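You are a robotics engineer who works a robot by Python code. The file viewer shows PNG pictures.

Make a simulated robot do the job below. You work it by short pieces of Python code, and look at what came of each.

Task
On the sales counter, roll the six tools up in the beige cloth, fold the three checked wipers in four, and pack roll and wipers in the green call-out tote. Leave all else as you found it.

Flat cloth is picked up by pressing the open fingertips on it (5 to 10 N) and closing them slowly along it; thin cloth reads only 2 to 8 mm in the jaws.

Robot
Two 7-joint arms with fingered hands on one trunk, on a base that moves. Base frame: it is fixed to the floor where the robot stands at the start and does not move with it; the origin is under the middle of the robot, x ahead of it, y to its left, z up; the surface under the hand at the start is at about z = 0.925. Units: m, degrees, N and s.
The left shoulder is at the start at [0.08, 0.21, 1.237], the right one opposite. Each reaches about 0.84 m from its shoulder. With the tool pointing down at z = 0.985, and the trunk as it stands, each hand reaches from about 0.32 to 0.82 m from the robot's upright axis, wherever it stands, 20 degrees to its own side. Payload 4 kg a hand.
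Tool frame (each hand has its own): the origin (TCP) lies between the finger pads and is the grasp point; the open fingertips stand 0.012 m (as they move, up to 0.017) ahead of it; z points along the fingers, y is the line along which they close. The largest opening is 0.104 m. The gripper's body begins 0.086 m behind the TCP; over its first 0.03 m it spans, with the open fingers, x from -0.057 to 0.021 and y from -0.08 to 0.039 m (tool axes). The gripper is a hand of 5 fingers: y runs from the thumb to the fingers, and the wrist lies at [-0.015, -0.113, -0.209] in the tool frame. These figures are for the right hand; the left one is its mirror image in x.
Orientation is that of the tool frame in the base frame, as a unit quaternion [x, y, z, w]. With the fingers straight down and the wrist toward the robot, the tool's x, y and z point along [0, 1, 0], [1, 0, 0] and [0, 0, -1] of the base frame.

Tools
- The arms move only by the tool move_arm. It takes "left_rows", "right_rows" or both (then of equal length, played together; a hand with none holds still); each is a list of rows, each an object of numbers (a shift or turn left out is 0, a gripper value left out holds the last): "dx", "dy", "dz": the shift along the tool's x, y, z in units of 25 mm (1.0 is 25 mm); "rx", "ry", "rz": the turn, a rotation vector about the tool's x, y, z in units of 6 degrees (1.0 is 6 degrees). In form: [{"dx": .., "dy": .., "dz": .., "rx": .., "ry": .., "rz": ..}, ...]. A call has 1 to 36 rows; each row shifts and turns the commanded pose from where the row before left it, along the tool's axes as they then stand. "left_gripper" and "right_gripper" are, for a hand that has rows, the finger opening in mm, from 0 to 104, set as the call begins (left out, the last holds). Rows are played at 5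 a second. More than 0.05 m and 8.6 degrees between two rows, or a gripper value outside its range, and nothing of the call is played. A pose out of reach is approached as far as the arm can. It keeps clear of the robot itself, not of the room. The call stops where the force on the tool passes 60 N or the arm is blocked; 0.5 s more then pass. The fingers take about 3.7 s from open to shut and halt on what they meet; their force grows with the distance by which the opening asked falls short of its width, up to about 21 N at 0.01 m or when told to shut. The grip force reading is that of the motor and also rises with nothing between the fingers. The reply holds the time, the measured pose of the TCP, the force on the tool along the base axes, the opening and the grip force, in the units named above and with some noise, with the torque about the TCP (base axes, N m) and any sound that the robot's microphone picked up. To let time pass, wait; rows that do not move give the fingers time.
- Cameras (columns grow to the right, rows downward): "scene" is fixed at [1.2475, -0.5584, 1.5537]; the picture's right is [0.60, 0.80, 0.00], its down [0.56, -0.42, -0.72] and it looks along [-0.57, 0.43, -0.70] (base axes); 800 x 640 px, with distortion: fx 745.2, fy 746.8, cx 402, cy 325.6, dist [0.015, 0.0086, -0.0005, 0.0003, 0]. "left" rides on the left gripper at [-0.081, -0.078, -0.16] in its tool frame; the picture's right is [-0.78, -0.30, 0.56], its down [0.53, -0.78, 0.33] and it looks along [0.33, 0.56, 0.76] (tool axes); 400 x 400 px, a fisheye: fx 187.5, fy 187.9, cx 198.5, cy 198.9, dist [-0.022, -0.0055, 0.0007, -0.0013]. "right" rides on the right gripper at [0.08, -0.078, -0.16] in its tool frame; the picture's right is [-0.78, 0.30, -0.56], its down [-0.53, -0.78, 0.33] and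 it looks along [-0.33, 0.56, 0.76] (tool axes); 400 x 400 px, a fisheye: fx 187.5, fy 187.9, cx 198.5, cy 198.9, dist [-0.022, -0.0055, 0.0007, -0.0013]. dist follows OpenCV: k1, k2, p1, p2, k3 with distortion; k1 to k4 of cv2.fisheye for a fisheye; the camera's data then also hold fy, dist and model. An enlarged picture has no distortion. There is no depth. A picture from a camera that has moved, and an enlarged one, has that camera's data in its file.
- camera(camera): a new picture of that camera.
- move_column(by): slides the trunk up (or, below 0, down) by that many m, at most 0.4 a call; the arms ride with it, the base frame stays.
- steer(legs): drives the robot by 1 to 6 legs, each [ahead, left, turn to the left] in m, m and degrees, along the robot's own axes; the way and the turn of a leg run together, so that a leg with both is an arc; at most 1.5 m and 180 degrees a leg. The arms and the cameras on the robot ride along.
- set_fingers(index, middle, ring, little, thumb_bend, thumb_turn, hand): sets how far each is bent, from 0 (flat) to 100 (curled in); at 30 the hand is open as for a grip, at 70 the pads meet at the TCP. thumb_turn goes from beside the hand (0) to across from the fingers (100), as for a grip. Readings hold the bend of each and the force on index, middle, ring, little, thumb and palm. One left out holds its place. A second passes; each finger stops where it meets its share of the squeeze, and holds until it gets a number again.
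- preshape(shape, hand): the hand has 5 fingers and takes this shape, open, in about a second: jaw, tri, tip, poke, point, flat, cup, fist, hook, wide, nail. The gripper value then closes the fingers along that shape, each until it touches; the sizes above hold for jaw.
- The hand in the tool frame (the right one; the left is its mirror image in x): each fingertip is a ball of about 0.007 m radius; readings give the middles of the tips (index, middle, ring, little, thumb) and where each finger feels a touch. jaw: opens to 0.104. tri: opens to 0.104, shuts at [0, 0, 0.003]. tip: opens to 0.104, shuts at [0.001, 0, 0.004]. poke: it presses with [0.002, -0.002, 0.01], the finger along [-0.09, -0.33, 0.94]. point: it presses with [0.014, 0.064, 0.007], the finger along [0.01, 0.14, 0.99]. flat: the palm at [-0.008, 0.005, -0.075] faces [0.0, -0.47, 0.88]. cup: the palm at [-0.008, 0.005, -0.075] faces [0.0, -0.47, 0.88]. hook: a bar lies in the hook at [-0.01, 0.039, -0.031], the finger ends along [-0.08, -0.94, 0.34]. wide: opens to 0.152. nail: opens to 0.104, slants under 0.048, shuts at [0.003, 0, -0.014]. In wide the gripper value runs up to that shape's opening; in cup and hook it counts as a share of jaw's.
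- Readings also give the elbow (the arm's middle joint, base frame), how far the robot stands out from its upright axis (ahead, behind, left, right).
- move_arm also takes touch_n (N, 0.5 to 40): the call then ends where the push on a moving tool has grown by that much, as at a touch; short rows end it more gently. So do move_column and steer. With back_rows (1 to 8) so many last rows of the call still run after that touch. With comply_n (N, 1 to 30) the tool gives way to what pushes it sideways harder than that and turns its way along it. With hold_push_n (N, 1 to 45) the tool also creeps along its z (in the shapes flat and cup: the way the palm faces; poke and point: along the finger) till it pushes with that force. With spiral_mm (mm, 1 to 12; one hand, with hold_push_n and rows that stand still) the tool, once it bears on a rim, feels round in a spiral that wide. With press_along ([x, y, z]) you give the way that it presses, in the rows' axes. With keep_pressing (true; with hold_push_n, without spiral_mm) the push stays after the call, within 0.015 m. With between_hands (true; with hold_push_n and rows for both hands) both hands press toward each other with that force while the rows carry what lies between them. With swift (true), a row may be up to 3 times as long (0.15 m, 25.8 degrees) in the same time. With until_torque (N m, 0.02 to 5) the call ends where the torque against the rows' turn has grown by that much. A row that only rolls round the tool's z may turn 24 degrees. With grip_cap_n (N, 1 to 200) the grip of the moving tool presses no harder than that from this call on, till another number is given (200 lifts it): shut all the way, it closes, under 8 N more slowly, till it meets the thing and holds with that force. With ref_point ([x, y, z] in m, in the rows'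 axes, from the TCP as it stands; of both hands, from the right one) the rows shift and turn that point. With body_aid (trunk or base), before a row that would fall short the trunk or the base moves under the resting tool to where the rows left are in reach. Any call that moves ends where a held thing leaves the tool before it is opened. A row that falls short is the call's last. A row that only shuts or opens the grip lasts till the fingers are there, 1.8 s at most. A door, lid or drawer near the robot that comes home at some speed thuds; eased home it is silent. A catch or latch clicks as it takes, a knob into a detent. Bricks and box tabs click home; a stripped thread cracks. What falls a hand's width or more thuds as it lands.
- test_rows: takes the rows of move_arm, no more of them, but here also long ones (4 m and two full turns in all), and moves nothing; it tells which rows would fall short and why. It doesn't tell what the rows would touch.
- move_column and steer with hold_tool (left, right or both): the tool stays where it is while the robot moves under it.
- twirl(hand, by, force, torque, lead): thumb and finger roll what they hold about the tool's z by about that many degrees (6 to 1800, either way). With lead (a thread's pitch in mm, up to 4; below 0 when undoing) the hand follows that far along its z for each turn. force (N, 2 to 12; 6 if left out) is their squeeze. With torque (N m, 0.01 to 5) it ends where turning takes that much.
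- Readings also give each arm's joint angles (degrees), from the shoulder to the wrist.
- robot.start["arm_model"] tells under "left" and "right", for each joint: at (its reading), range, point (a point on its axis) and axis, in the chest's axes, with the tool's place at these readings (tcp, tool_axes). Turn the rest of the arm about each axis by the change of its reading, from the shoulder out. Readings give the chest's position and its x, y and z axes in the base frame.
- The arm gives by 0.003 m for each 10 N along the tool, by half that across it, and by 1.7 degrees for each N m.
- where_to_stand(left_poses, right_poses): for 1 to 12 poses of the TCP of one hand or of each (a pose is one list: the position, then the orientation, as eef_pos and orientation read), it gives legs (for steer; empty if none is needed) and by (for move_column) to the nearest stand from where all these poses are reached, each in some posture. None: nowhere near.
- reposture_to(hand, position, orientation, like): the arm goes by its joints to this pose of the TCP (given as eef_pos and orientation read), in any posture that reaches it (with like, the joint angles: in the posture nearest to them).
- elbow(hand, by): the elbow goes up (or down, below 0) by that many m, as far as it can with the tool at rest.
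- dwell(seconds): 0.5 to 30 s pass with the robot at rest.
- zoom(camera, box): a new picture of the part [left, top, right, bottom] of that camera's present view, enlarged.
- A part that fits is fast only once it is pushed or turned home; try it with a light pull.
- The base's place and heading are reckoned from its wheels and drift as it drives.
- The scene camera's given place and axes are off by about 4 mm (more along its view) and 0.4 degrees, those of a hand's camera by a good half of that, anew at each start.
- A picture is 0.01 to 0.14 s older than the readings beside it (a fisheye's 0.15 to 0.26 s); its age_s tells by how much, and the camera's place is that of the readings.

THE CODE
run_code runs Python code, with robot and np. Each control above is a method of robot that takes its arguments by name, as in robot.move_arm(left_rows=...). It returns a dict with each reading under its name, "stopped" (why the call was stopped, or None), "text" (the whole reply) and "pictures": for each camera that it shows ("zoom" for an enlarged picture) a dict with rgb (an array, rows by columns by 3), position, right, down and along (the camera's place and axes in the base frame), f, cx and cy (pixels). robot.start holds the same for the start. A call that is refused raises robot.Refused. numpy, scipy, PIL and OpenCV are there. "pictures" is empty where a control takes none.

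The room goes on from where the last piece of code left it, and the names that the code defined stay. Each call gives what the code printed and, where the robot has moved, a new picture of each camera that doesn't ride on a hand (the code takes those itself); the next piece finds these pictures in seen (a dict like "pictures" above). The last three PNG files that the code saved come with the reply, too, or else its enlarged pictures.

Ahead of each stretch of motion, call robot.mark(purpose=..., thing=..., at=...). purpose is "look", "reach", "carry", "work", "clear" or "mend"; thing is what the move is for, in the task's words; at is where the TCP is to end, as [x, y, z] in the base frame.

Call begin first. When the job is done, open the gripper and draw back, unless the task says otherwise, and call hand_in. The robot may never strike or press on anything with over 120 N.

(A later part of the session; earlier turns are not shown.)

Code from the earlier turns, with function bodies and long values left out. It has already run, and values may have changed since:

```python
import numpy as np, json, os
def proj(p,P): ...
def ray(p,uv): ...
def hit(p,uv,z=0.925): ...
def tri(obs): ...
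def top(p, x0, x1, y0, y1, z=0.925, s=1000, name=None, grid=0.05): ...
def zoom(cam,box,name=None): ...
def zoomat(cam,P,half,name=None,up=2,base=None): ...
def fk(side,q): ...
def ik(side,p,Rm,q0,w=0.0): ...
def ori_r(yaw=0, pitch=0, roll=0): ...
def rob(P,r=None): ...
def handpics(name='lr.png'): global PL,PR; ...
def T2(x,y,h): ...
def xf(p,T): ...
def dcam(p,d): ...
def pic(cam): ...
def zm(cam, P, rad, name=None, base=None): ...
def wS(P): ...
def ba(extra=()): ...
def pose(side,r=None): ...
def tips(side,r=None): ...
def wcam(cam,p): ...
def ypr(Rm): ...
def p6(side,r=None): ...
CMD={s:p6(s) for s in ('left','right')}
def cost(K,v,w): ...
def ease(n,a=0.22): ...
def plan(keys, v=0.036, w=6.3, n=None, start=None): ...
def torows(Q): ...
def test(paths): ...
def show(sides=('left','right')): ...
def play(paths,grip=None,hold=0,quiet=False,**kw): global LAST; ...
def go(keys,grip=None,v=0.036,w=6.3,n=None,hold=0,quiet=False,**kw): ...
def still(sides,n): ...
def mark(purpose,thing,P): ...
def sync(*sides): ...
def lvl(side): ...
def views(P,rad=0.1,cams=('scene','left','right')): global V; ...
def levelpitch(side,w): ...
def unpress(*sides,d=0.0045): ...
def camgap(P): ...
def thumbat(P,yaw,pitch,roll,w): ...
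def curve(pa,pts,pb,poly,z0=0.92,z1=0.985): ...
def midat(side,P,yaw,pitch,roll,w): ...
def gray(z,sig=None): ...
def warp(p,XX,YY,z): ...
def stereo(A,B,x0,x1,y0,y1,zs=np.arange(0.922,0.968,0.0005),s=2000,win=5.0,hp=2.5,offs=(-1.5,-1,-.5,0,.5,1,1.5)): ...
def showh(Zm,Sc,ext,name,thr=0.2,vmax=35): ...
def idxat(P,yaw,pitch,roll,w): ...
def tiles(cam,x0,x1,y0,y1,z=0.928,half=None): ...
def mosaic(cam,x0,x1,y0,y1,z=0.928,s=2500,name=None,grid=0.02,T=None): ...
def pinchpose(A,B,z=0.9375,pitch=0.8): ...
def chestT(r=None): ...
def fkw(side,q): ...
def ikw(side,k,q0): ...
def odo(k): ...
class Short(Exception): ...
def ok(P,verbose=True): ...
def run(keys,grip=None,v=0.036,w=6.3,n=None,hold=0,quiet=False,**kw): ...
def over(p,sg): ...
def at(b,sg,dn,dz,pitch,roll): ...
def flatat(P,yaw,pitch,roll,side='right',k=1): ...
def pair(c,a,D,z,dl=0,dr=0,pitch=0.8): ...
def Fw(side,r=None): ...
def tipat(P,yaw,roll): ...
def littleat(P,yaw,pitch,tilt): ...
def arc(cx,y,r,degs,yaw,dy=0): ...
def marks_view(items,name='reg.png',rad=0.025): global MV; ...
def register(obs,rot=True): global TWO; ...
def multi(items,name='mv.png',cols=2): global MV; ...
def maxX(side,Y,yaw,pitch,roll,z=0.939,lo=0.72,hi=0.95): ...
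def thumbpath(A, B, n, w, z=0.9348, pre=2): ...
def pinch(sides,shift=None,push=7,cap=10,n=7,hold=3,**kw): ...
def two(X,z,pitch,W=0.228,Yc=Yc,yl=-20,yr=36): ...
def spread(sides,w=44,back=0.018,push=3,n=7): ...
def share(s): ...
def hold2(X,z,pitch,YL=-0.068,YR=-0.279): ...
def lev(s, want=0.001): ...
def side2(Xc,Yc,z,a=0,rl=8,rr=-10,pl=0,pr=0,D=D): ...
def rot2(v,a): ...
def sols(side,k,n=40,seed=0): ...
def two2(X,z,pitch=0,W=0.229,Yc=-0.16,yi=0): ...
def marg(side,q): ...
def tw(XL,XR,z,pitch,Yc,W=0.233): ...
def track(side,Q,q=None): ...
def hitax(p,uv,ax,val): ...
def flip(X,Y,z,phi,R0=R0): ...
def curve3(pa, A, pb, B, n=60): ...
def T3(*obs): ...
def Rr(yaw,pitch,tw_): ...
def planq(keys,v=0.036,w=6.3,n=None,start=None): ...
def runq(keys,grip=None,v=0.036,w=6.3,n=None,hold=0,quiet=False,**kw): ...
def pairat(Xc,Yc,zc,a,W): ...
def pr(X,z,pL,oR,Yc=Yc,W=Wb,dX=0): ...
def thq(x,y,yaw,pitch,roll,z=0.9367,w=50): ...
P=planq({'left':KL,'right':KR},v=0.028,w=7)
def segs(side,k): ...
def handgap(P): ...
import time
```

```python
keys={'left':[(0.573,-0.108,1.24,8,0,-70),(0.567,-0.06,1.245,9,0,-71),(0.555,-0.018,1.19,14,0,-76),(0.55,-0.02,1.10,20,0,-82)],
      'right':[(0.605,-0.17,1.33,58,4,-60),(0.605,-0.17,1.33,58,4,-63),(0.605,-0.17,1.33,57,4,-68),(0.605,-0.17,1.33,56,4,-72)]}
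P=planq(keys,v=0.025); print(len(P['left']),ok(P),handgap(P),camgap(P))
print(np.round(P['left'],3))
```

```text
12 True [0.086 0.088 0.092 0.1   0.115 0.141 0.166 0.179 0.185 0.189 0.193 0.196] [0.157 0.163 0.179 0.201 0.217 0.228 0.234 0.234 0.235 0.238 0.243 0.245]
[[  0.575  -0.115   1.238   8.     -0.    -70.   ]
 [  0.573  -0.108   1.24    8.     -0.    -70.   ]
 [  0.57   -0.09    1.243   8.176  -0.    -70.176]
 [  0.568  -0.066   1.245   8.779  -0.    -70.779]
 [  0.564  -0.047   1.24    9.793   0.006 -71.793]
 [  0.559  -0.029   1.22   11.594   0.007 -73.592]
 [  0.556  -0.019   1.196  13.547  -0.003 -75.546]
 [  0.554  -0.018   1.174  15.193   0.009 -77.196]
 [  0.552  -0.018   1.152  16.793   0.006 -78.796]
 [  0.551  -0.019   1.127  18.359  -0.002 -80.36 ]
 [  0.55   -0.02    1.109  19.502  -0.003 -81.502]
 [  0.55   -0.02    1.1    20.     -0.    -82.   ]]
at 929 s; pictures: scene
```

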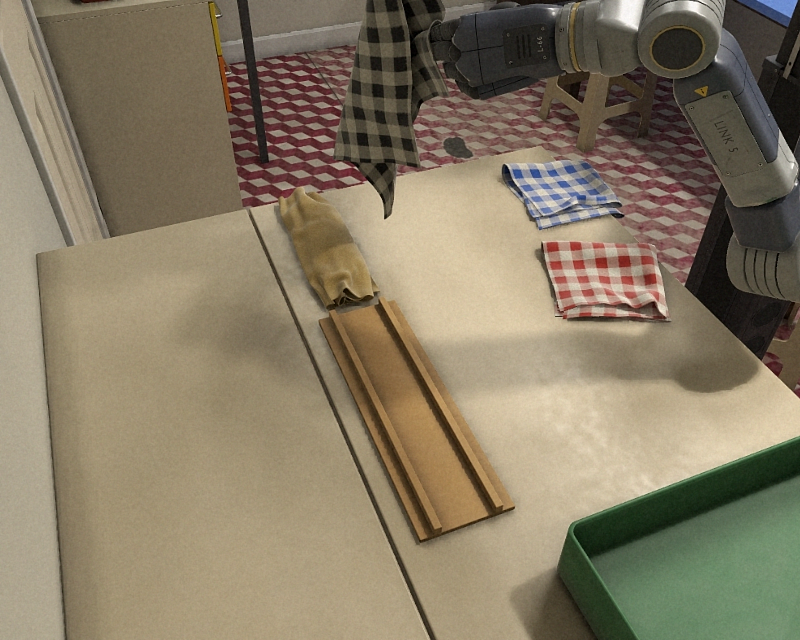

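```python
P={s:np.vstack([Q[:1],Q]) for s,Q in P.items()}
mark('reach','black checked wiper',P['left'][-1])
play(P,grip={'left':26},hold=0)
time.sleep(3.7)
multi([('scene',(0.59,-0.15,1.13),0.18),('left',(0.59,-0.15,1.13),0.13),('right',(0.59,-0.15,1.15),0.13),('left',(0.59,-0.15,1.13),0.3)])
```

```text
left [  0.5493  -0.019    1.0998  20.0649  -0.0487 -81.4742] err mm [-0.7  1.  -0.2] F [0.7, 0.6, -0.6] open 0.0255 grip 0.1 ff [0.0, 0.0, 0.0, 0.0, 0.0, 0.1] elbow [0.128 0.07  0.95 ] q [45.3, 18.2, -25.3, 103.7, 69.2, -59.7, 35.5]
right [  0.6064  -0.1736   1.3298  55.5564   4.1064 -71.8012] err mm [ 1.4 -3.6 -0.2] F [-3.0, -2.5, -0.2] open 0.0 grip 10.1 ff [0.0, 0.0, 0.1, 0.0, 0.0, 0.1] elbow [ 0.378 -0.429  1.261] q [-0.1, 95.7, -62.1, 84.1, 17.6, -88.1, -14.8]
  | left joints allow a turn about the tool's z of: [170.0, -160.0]
  | right joints allow a turn about the tool's z of: [150.0, -60.0]
at 936 s; pictures: scene, mv.png
```

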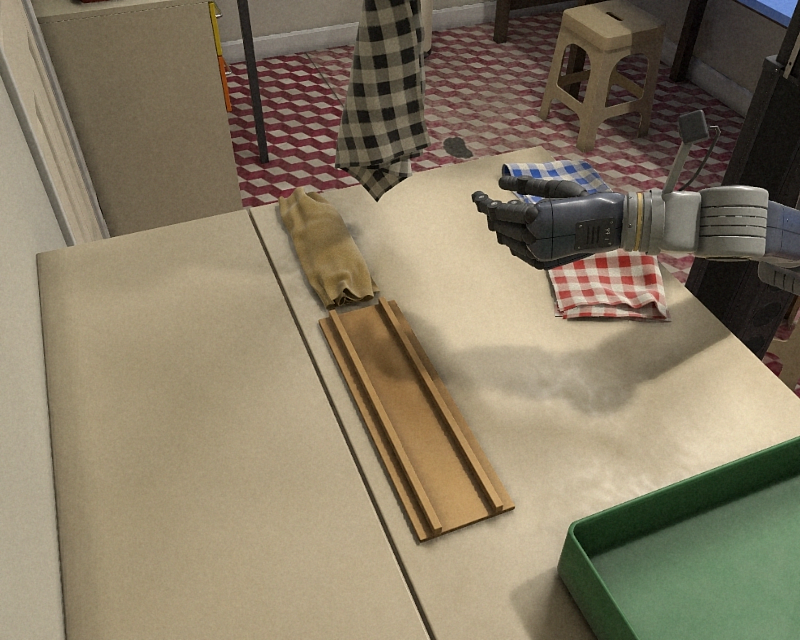

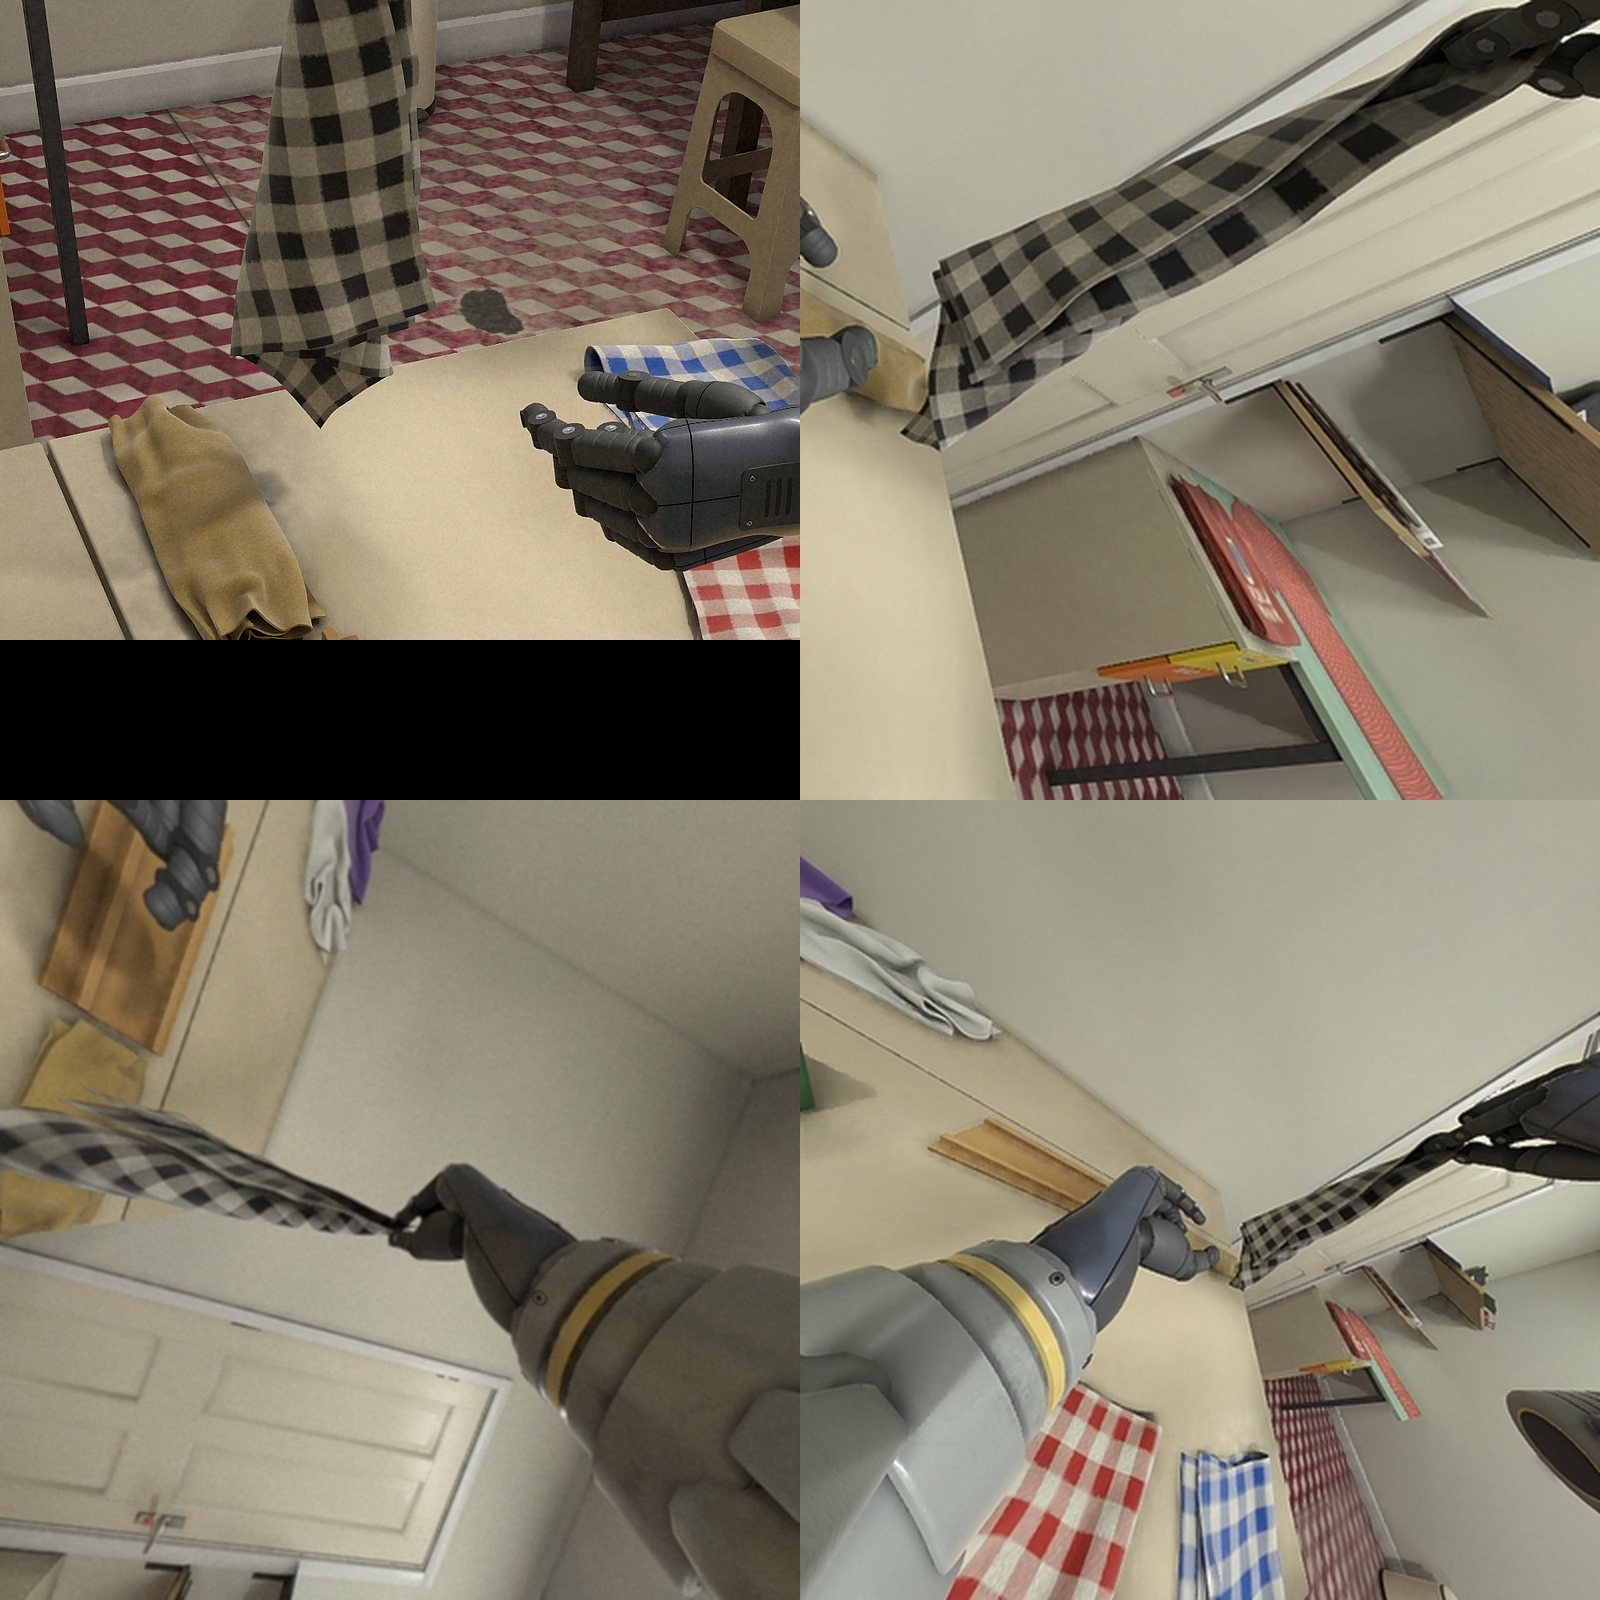

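```python
multi([('scene',(0.595,-0.14,1.09),0.07),('left',(0.595,-0.14,1.09),0.06),('right',(0.595,-0.14,1.11),0.07),('left',(0.595,-0.15,1.22),0.09)])
```

```text
at 938 s; pictures: mv.png
```

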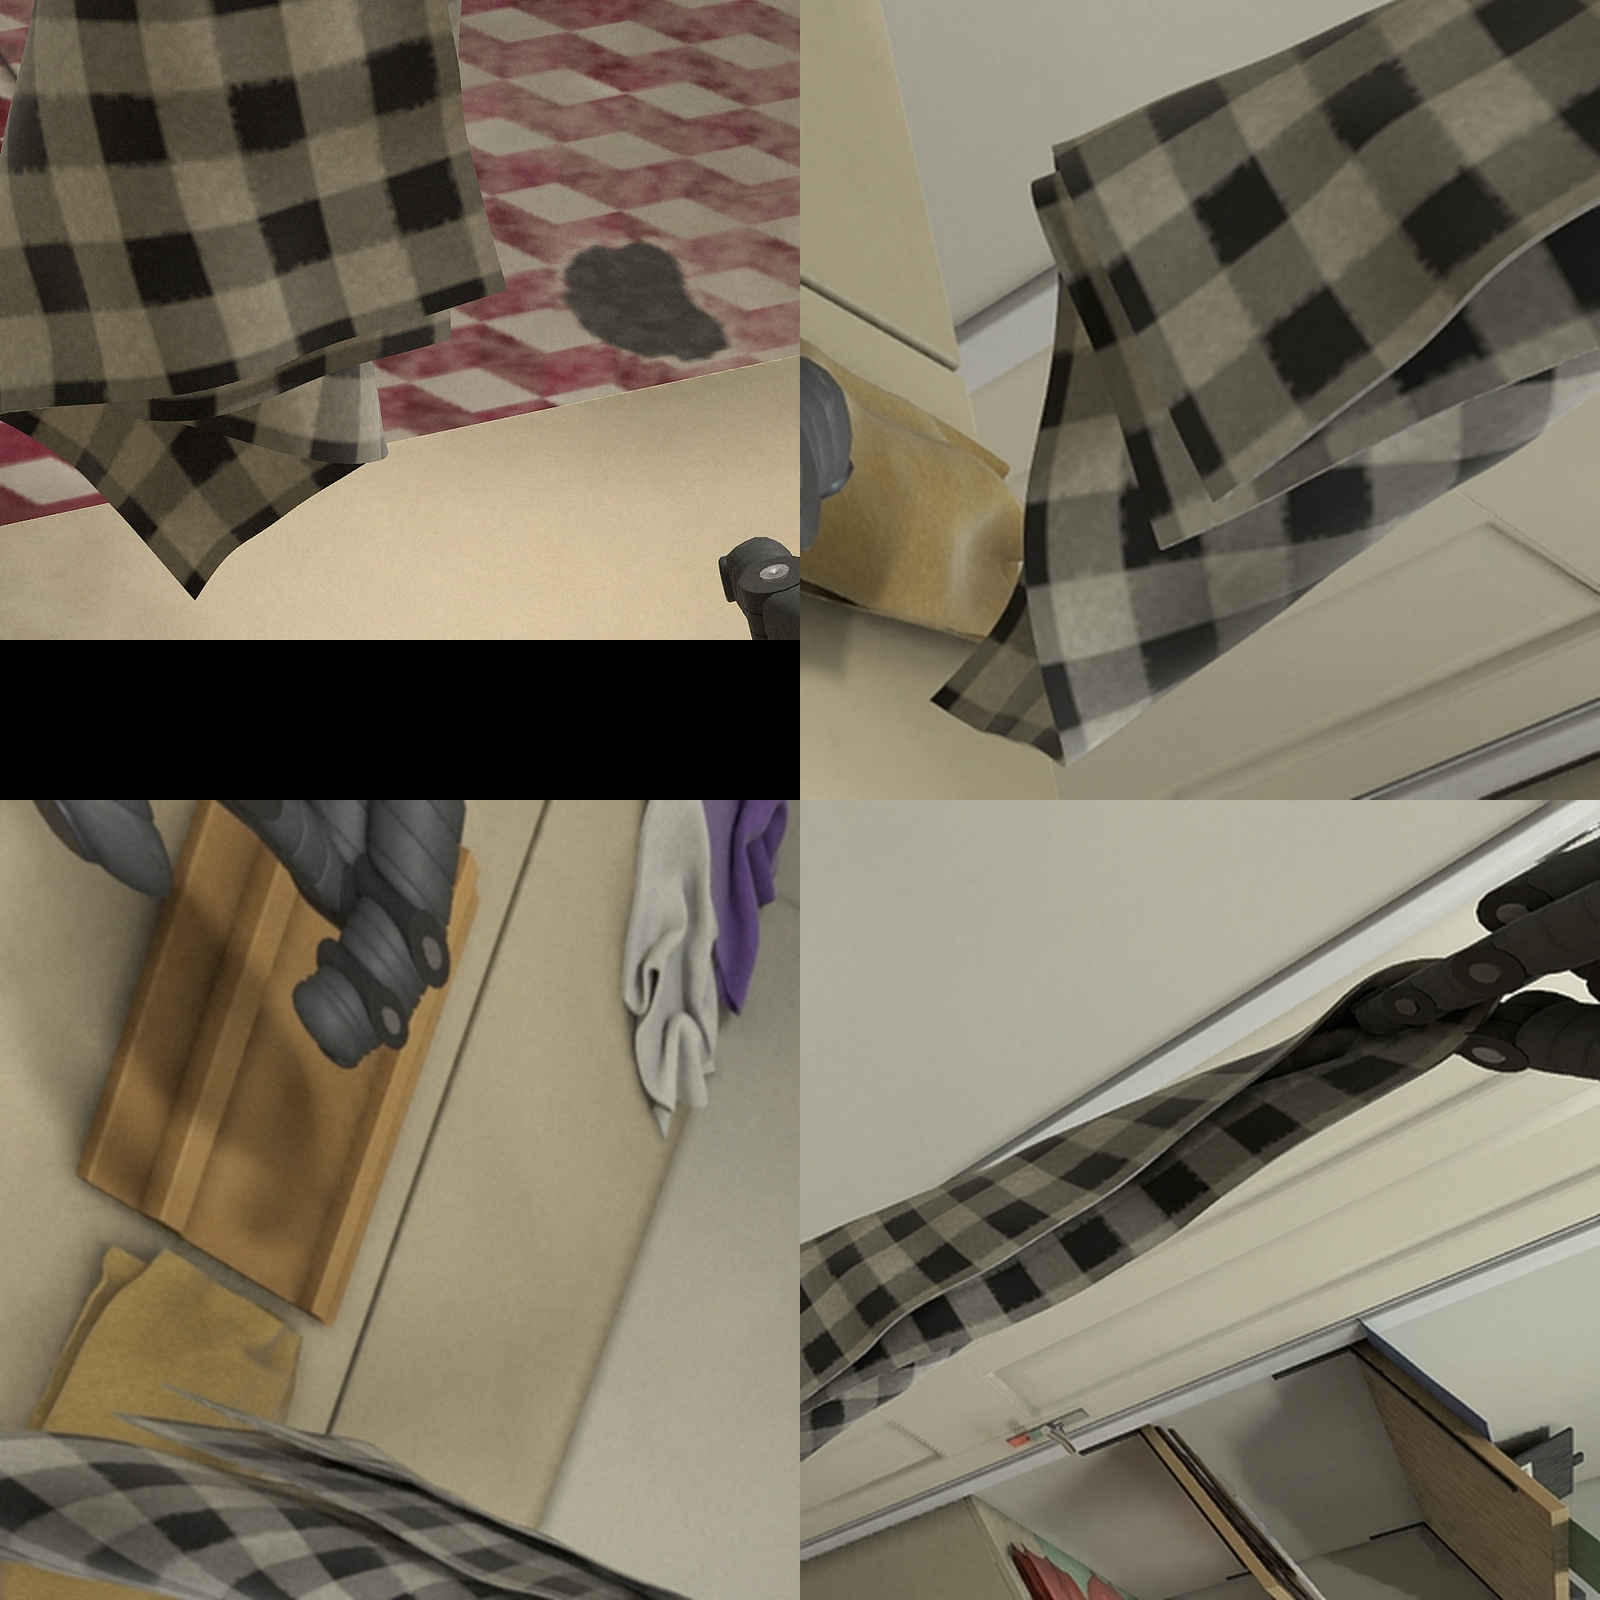

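```python
print('D',T3((505,292),(1213,501),(160,1385)))
print('B',T3((450,340),(1163,549),(113,1413)))
print('C',T3((196,600),(931,701)))
print('fold',T3((388,458),(1065,765)))
print('D bottom edge'); curve3(MV[0],[(450,310),(400,325),(300,365),(200,400),(100,408),(5,412)],MV[1],[(413,501),(365,410),(320,320),(275,215),(255,150)])
print('D side edge'); curve3(MV[0],[(490,240),(470,160),(455,80),(447,10)],MV[1],[(413,501),(500,440),(600,365),(680,285),(740,235),(800,205)])
print('B edge bottom'); curve3(MV[0],[(400,352),(300,385),(200,420)],MV[1],[(363,549),(335,480),(300,380),(265,280),(235,190)])
print('B side',); curve3(MV[1],[(450,512),(560,460),(680,400),(790,350)],MV[2],[(113,613),(200,640),(280,675),(340,700),(420,740),(520,790)])
```

```text
D (array([ 0.5684, -0.1431,  1.0902]), array([0.6, 0.7, 0.7]))
B (array([ 0.5746, -0.1578,  1.0715]), array([0.8, 0.9, 0.6]))
C (array([ 0.6105, -0.2315,  0.9637]), array([0.2, 0.2]))
fold (array([ 0.5708, -0.2041,  1.013 ]), array([0.8, 0.8]))
D bottom edge
(450, 310) [([0.582, -0.142, 1.089], [374.0, 427.0])]
(400, 325) [([0.593, -0.144, 1.087], [351.0, 382.0])]
(300, 365) [([0.619, -0.136, 1.086], [289.0, 248.0])]
(200, 400) [([0.642, -0.135, 1.085], [255.0, 150.0])]
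(100, 408) [([0.659, -0.152, 1.077], [255.0, 150.0])]
(5, 412) [([0.675, -0.169, 1.068], [255.0, 150.0])]
D side edge
(490, 240) [([0.572, -0.146, 1.101], [471.0, 460.0])]
(470, 160) [([0.576, -0.148, 1.12], [570.0, 388.0])]
(455, 80) [([0.581, -0.147, 1.14], [667.0, 298.0])]
(447, 10) [([0.583, -0.146, 1.156], [755.0, 228.0])]
B edge bottom
(400, 352) [([0.588, -0.157, 1.072], [333.0, 476.0])]
(300, 385) [([0.615, -0.146, 1.075], [277.0, 315.0])]
(200, 420) [([0.641, -0.139, 1.077], [235.0, 190.0])]
B side
(450, 512) [([0.571, -0.156, 1.09], [165.0, 629.0])]
(560, 460) [([0.571, -0.156, 1.111], [233.0, 654.0])]
(680, 400) [([0.572, -0.158, 1.132], [301.0, 684.0])]
(790, 350) [([0.571, -0.159, 1.149], [354.0, 707.0])]
at 938 s; pictures: none, as the robot has not moved
```

```python
P=planq({'right':[(0.605,-0.17,1.335,34,4,-42)]},w=4.5); print(len(P['right']),ok(P))
mark('work','black checked wiper',P['right'][-1])
play(P)
time.sleep(3.7)
multi([('scene',(0.59,-0.15,1.13),0.16),('left',(0.59,-0.15,1.13),0.13),('right',(0.59,-0.15,1.15),0.11),('left',(0.59,-0.15,1.13),0.3)])
```

```text
11 True
right [  0.6063  -0.1728   1.3353  33.6287   4.2273 -41.85  ] err mm [ 1.3 -2.8  0.3] F [-1.5, -1.4, 0.3] open 0.0 grip 10.0 ff [0.0, 0.0, 0.0, 0.0, 0.1, 0.0] elbow [ 0.369 -0.359  1.301] q [-13.1, 103.8, -51.6, 56.3, 23.8, -101.3, -2.6]
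  | right joints allow a turn about the tool's z of: [80.0, -40.0]
at 943 s; pictures: scene, mv.png
```

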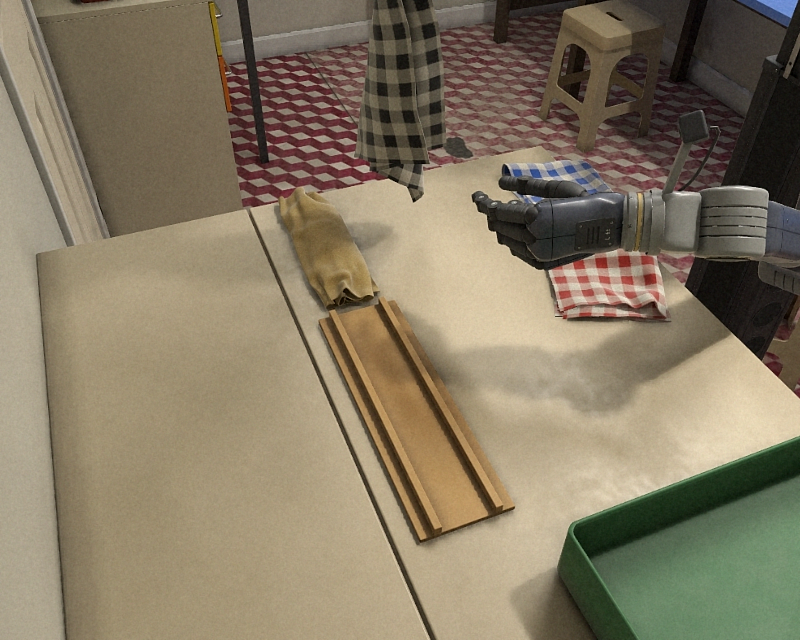

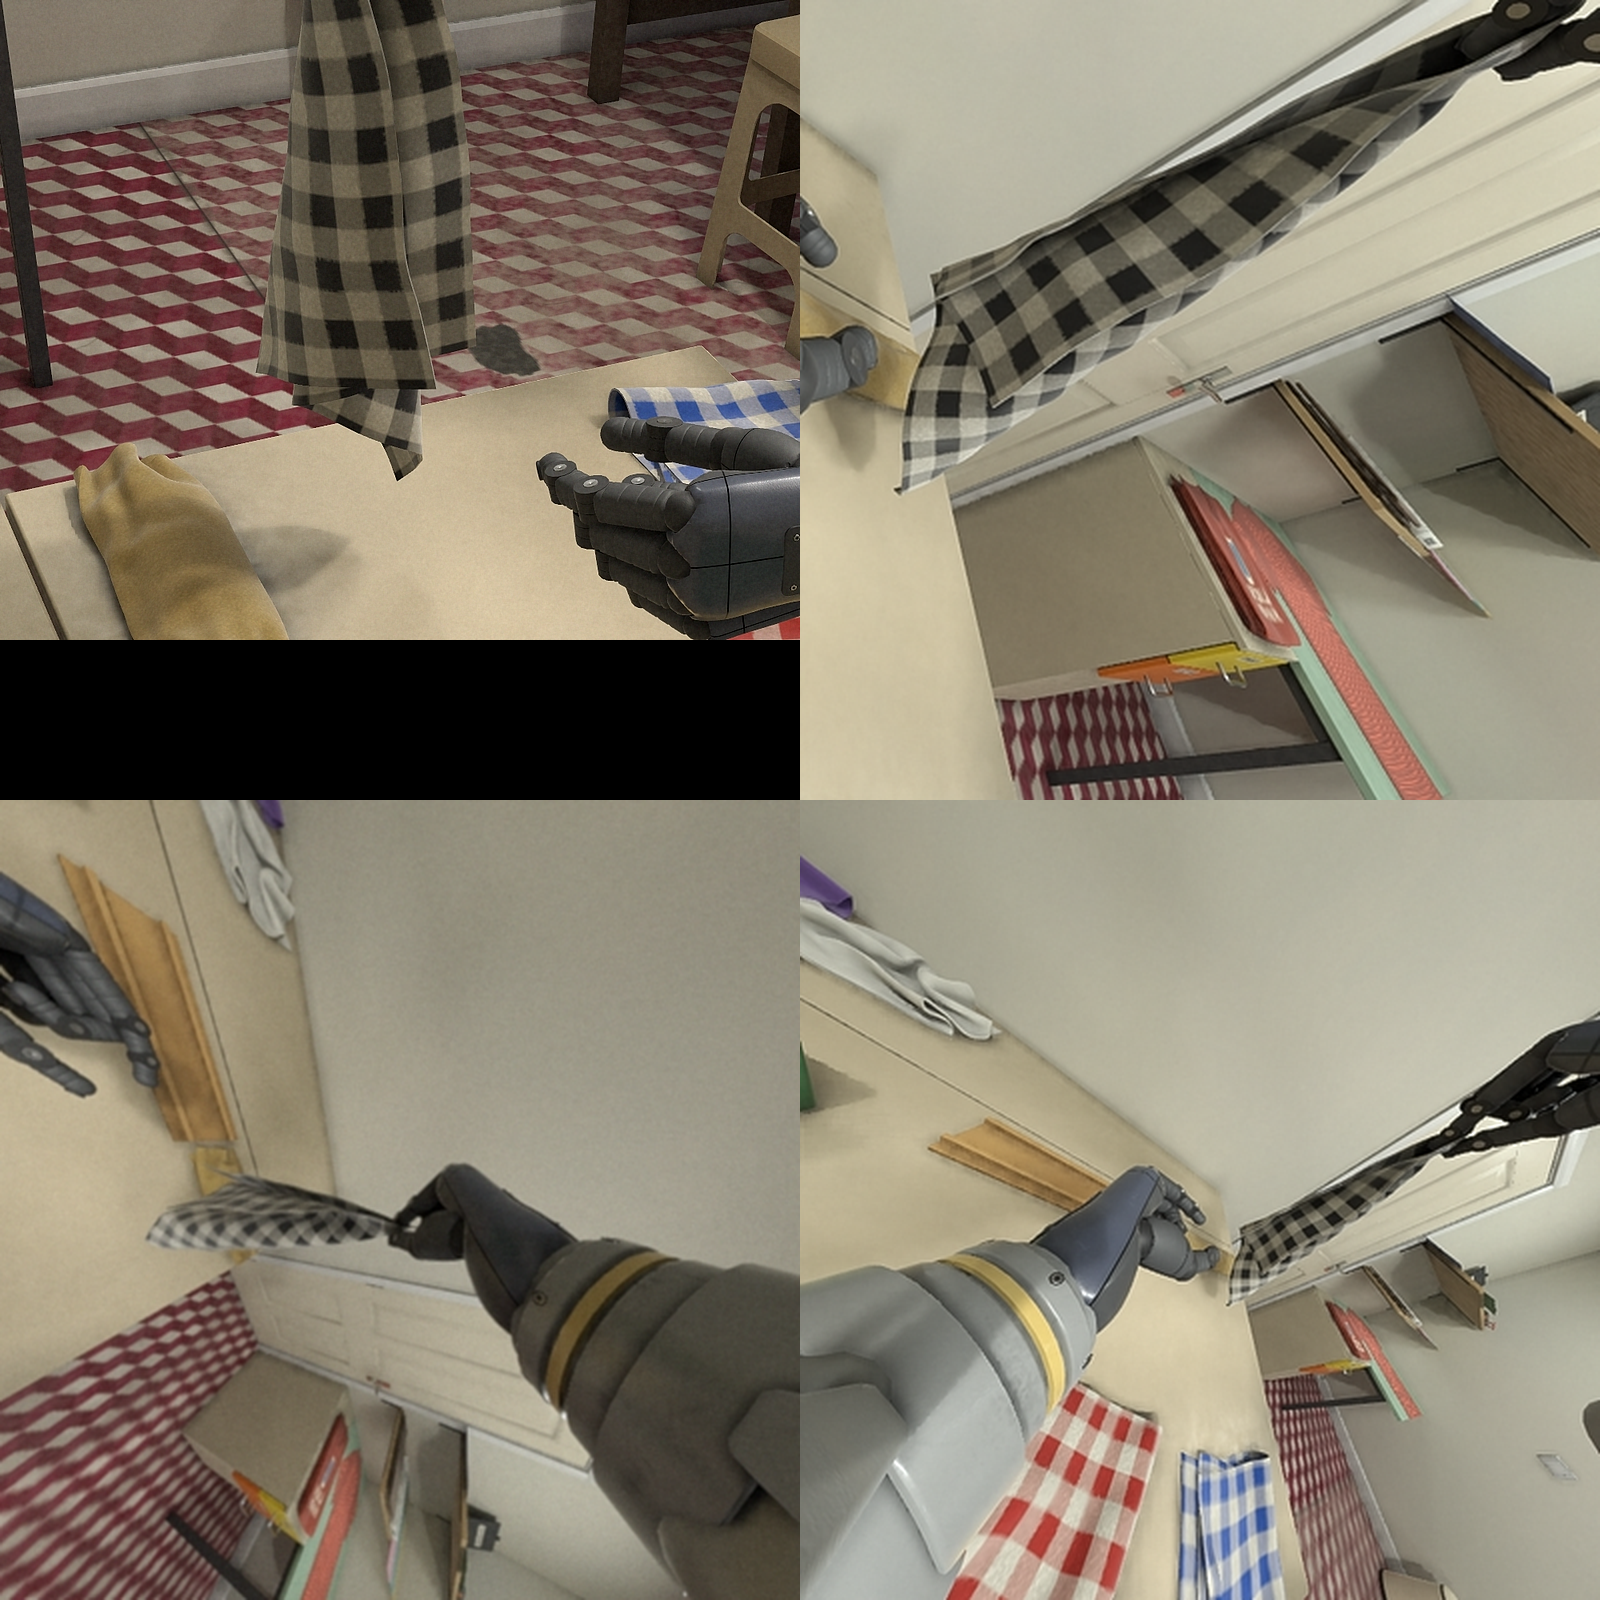

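```python
print('D',T3((435,388),(931,275),(203,1165)))
print('B',T3((475,348),(993,407)))
print('C',T3((398,480),(895,492)))
multi([('scene',(0.585,-0.145,1.09),0.07),('left',(0.585,-0.145,1.09),0.06),('right',(0.585,-0.145,1.10),0.06),('scene',(0.585,-0.145,1.2),0.1)])
```

```text
D (array([ 0.5941, -0.0963,  1.099 ]), array([1. , 5.8, 5.6]))
B (array([ 0.551 , -0.144 ,  1.0856]), array([1., 1.]))
C (array([ 0.5634, -0.2119,  0.9641]), array([0.1, 0.1]))
at 943 s; pictures: mv.png
```

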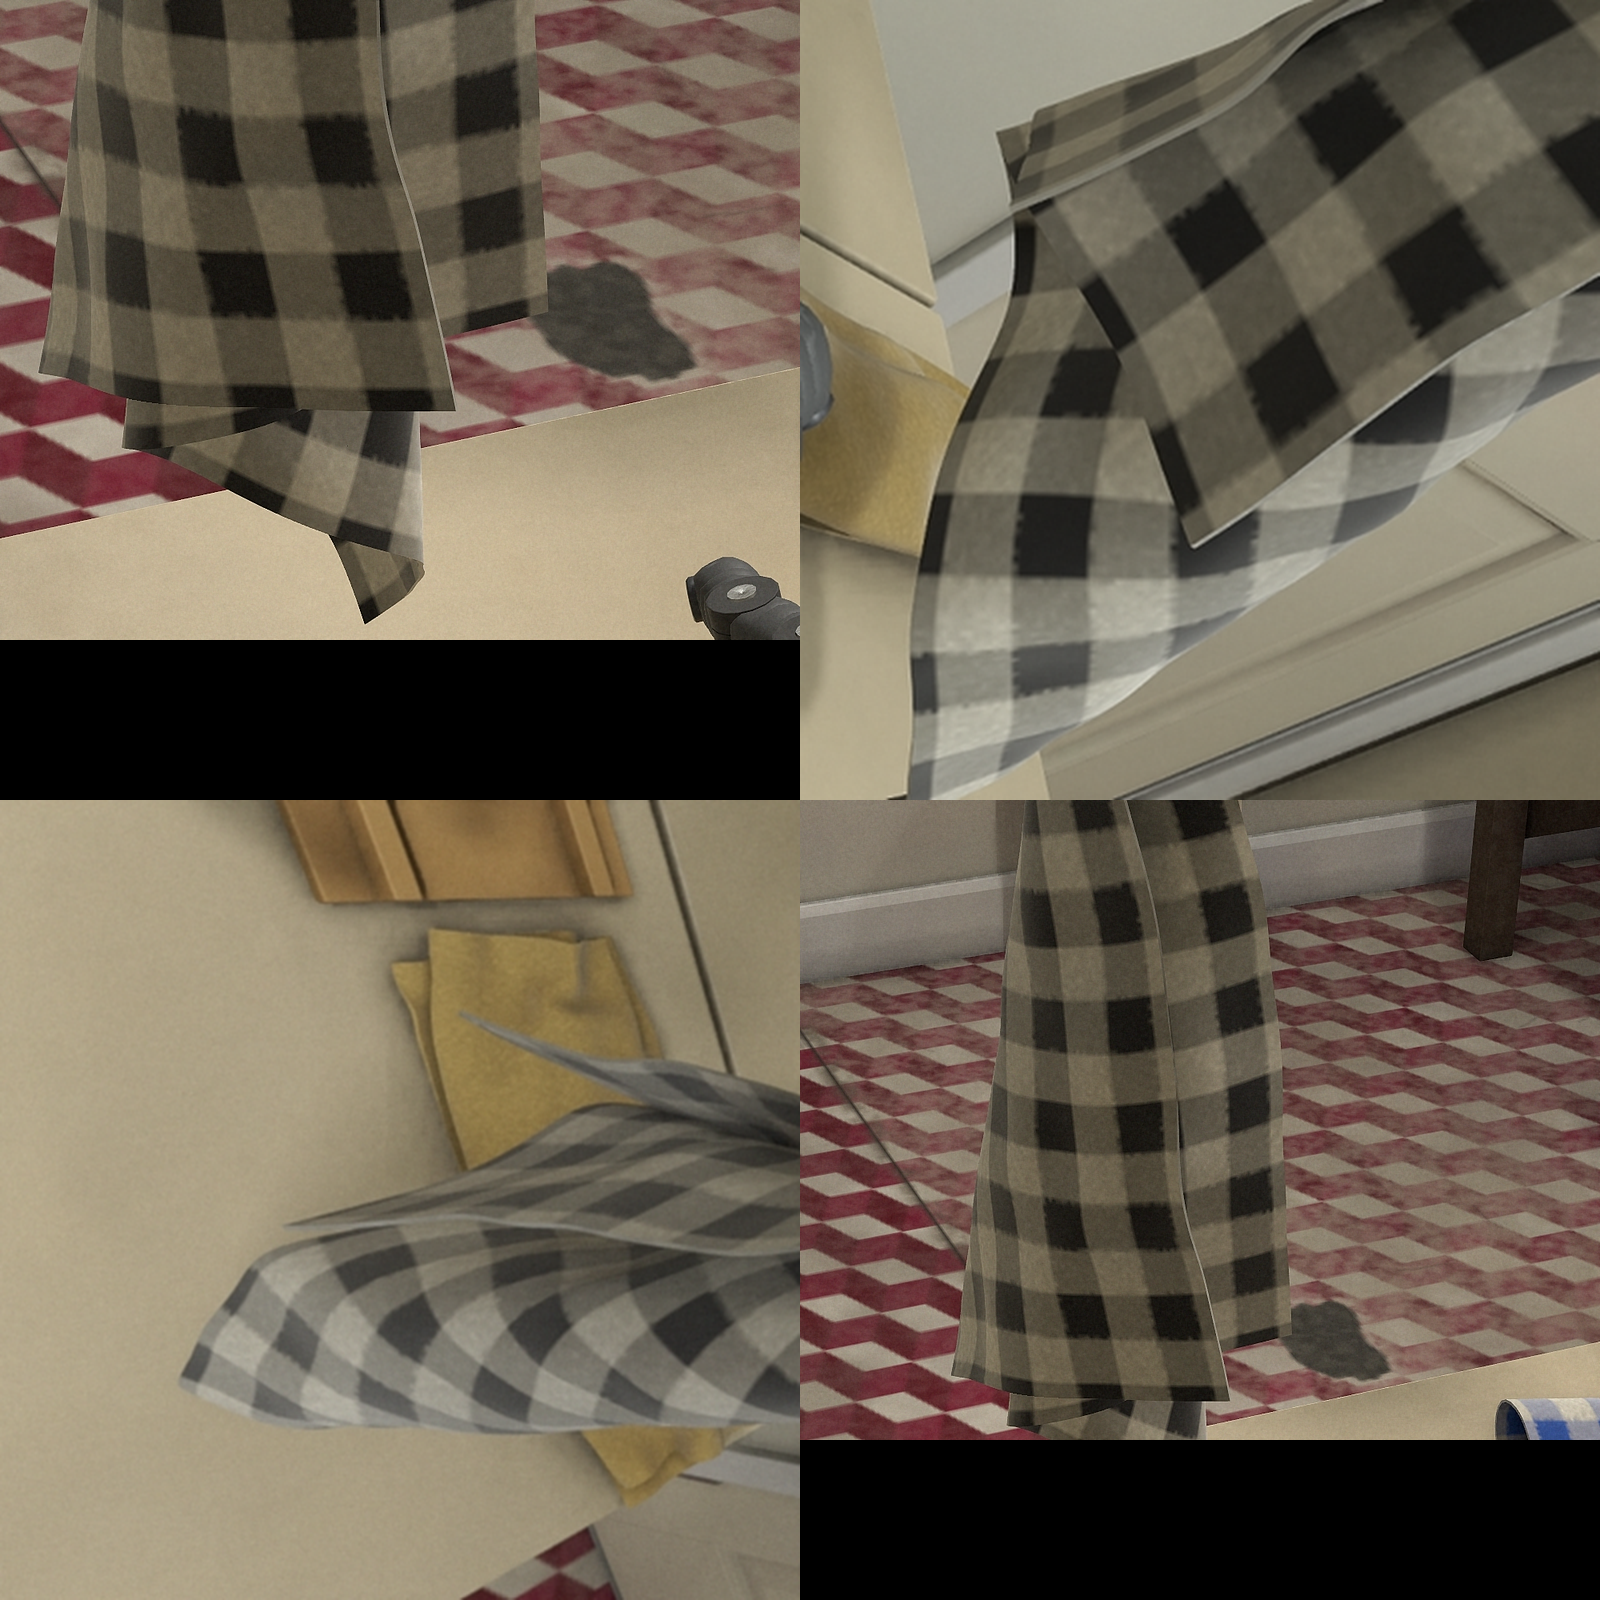

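```python
print('D',T3((456,410),(965,240),(459,1014)))
print('B',T3((548,312),(1192,547),(284,1225)))
print('B bottom'); curve3(MV[0],[(500,323),(450,336)],MV[1],[(392,547),(345,420),(320,350),(275,280),(230,210)])
print('B bottom LR'); curve3(MV[1],[(345,420),(320,350),(275,280),(232,212)],MV[2],[(284,425),(400,398),(470,370),(540,335),(580,308),(640,303)])
print('B side'); curve3(MV[0],[(545,240),(540,150),(535,60),(533,5)],MV[1],[(392,547),(500,468),(600,395),(680,340),(790,278)])
print('D side'); curve3(MV[0],[(440,330),(422,240),(395,160),(382,80),(380,10)],MV[1],[(165,240),(230,205),(330,155),(420,110),(500,50),(560,8)])
print('D bottom'); curve3(MV[0],[(380,411),(300,409),(200,405),(100,395)],MV[2],[(459,214),(520,237),(600,255),(680,262),(740,275),(800,295)])
print('fold2',T3((422,572),(180,1385)))
```

```text
D (array([ 0.5906, -0.1005,  1.0905]), array([3.6, 4.6, 2.6]))
B (array([ 0.5508, -0.1424,  1.0868]), array([0.4, 1.1, 0.8]))
B bottom
(500, 323) [([0.564, -0.14, 1.088], [360.0, 460.0])]
(450, 336) [([0.576, -0.139, 1.087], [336.0, 394.0])]
B bottom LR
(345, 420) [([0.572, -0.142, 1.086], [404.0, 396.0])]
(320, 350) [([0.585, -0.14, 1.087], [464.0, 373.0])]
(275, 280) [([0.599, -0.136, 1.084], [520.0, 345.0])]
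(232, 212) [([0.614, -0.131, 1.082], [569.0, 315.0])]
B side
(545, 240) [([0.553, -0.143, 1.104], [476.0, 486.0])]
(540, 150) [([0.556, -0.141, 1.126], [591.0, 401.0])]
(535, 60) [([0.558, -0.14, 1.148], [712.0, 322.0])]
(533, 5) [([0.559, -0.141, 1.16], [789.0, 279.0])]
D side
(440, 330) [([0.592, -0.106, 1.111], [304.0, 168.0])]
(422, 240) [([0.595, -0.112, 1.129], [413.0, 113.0])]
(395, 160) [([0.599, -0.115, 1.146], [506.0, 46.0])]
(382, 80) [([0.601, -0.119, 1.158], [560.0, 8.0])]
(380, 10) [([0.601, -0.123, 1.164], [560.0, 8.0])]
D bottom
(380, 411) [([0.605, -0.108, 1.093], [529.0, 239.0])]
(300, 409) [([0.62, -0.115, 1.093], [600.0, 255.0])]
(200, 405) [([0.64, -0.121, 1.095], [684.0, 263.0])]
(100, 395) [([0.658, -0.13, 1.096], [754.0, 280.0])]
fold2 (array([ 0.5548, -0.199 ,  0.9847]), array([0.2, 0.2]))
at 943 s; pictures: none, as the robot has not moved
```

```python
B=np.array([0.551,-0.1425,1.087]); e1=np.array([0.99,0.14,-0.04]); e2=np.array([0.12,0.03,0.99]); G=B+0.02*(e1+e2); print(G)
for yaw in (60,70,80,90,98):
    z=ori_r(yaw,0,-88)[:,2]
    P=planq({'left':[np.r_[G-0.05*z,yaw,0,-88],np.r_[G,yaw,0,-88]]})
    print(yaw,ok(P,False), np.round(track('left',P['left'])[-1]) if False else '')
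for yaw in (20,10,0,-10):
    for pos in ((0.605,-0.17,1.335),(0.64,-0.17,1.33),(0.66,-0.2,1.33)):
        P=planq({'right':[np.r_[pos,yaw,4,-42]]}); print(yaw,pos,ok(P,False))
```

```text
[ 0.5732 -0.1391  1.106 ]
60 True 
70 True 
80 True 
90 True 
98 True 
20 (0.605, -0.17, 1.335) True
20 (0.64, -0.17, 1.33) True
20 (0.66, -0.2, 1.33) True
10 (0.605, -0.17, 1.335) True
10 (0.64, -0.17, 1.33) False
10 (0.66, -0.2, 1.33) False
0 (0.605, -0.17, 1.335) False
0 (0.64, -0.17, 1.33) False
0 (0.66, -0.2, 1.33) False
-10 (0.605, -0.17, 1.335) False
-10 (0.64, -0.17, 1.33) False
-10 (0.66, -0.2, 1.33) False
at 943 s; pictures: scene
```

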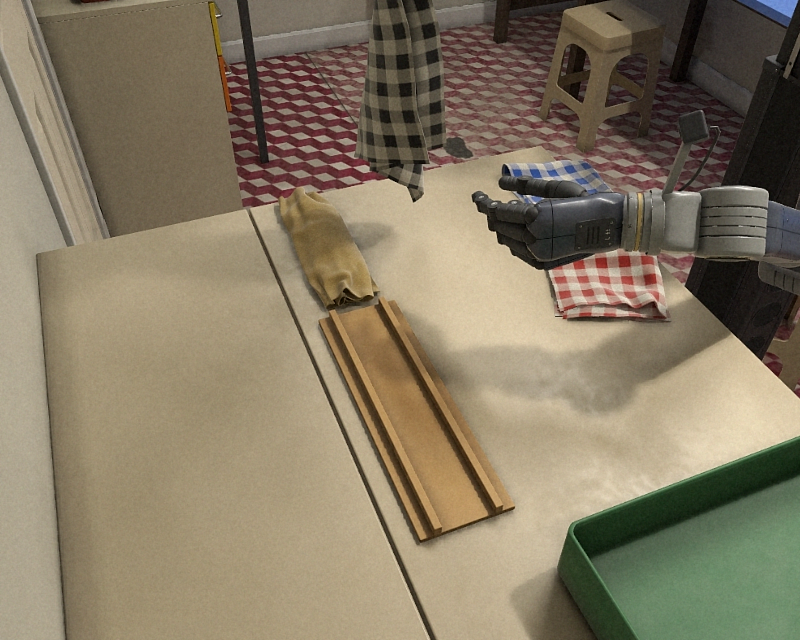

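```python
yaw=86
z=ori_r(yaw,0,-88)[:,2]
P=planq({'left':[(0.518,-0.085,1.104,52,0,-85),np.r_[G[0]-0.052,G[1]-0.003,G[2]+0.002,yaw,0,-88]]})
Q=dict(P); Q['right']=np.array([CMD['right']]*len(P['left']))
print(ok(P),handgap(Q)); track('left',P['left'][::3])
mark('reach','black checked wiper',np.r_[G])
play(P,grip={'left':23})
multi([('scene',(0.555,-0.14,1.1),0.07),('left',(0.56,-0.14,1.1),0.06),('right',(0.56,-0.14,1.10),0.06),('left',(0.56,-0.14,1.1),0.2)])
```

```text
True [0.208 0.204 0.195 0.185 0.177 0.173 0.17  0.17  0.172 0.178 0.185 0.194 0.201 0.205]
[  0.55  -0.02   1.1   20.    -0.   -82.  ] e 0.0 q [ 45.  18. -26. 103.  70. -59.  35.] elb [0.13 0.07 0.95] wr [0.37 0.14 1.11]
[  0.533  -0.045   1.101  31.582  -0.008 -83.138] e 0.0 q [ 41.   6. -28. 116.  49. -48.  47.] elb [0.08 0.03 0.94] wr [0.33 0.07 1.11]
[  0.518  -0.081   1.104  49.934  -0.014 -84.817] e 0.01 q [ 45.  -7. -53. 124. -11. -33.  90.] elb [ 0.03 -0.01  0.94] wr [ 0.28 -0.03  1.11]
[  0.518  -0.114   1.106  68.286   0.032 -86.433] e 0.01 q [ 69. -28. -90. 115. -76. -34. 130.] elb [ 0.01 -0.11  0.98] wr [ 0.28 -0.14  1.1 ]
[  0.521  -0.139   1.108  84.194   0.001 -87.837] e 0.0 q [  80.  -35. -109.  100. -108.  -54.  154.] elb [ 0.03 -0.15  0.99] wr [ 0.3  -0.23  1.1 ]
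left [  0.5208  -0.142    1.1069  86.257    0.4128 -87.6068] err mm [-0.4  0.1 -1.1] F [-1.1, 2.2, 0.7] open 0.0209 grip 0.0 ff [0.1, 0.0, 0.1, 0.0, 0.1, 0.0] elbow [0.215 0.016 0.973] q [-4.2, 28.7, -58.5, 98.1, -67.3, -102.6, 156.3]
  | left joints allow a turn about the tool's z of: [150.0, -40.0]
at 946 s; pictures: scene, mv.png
```

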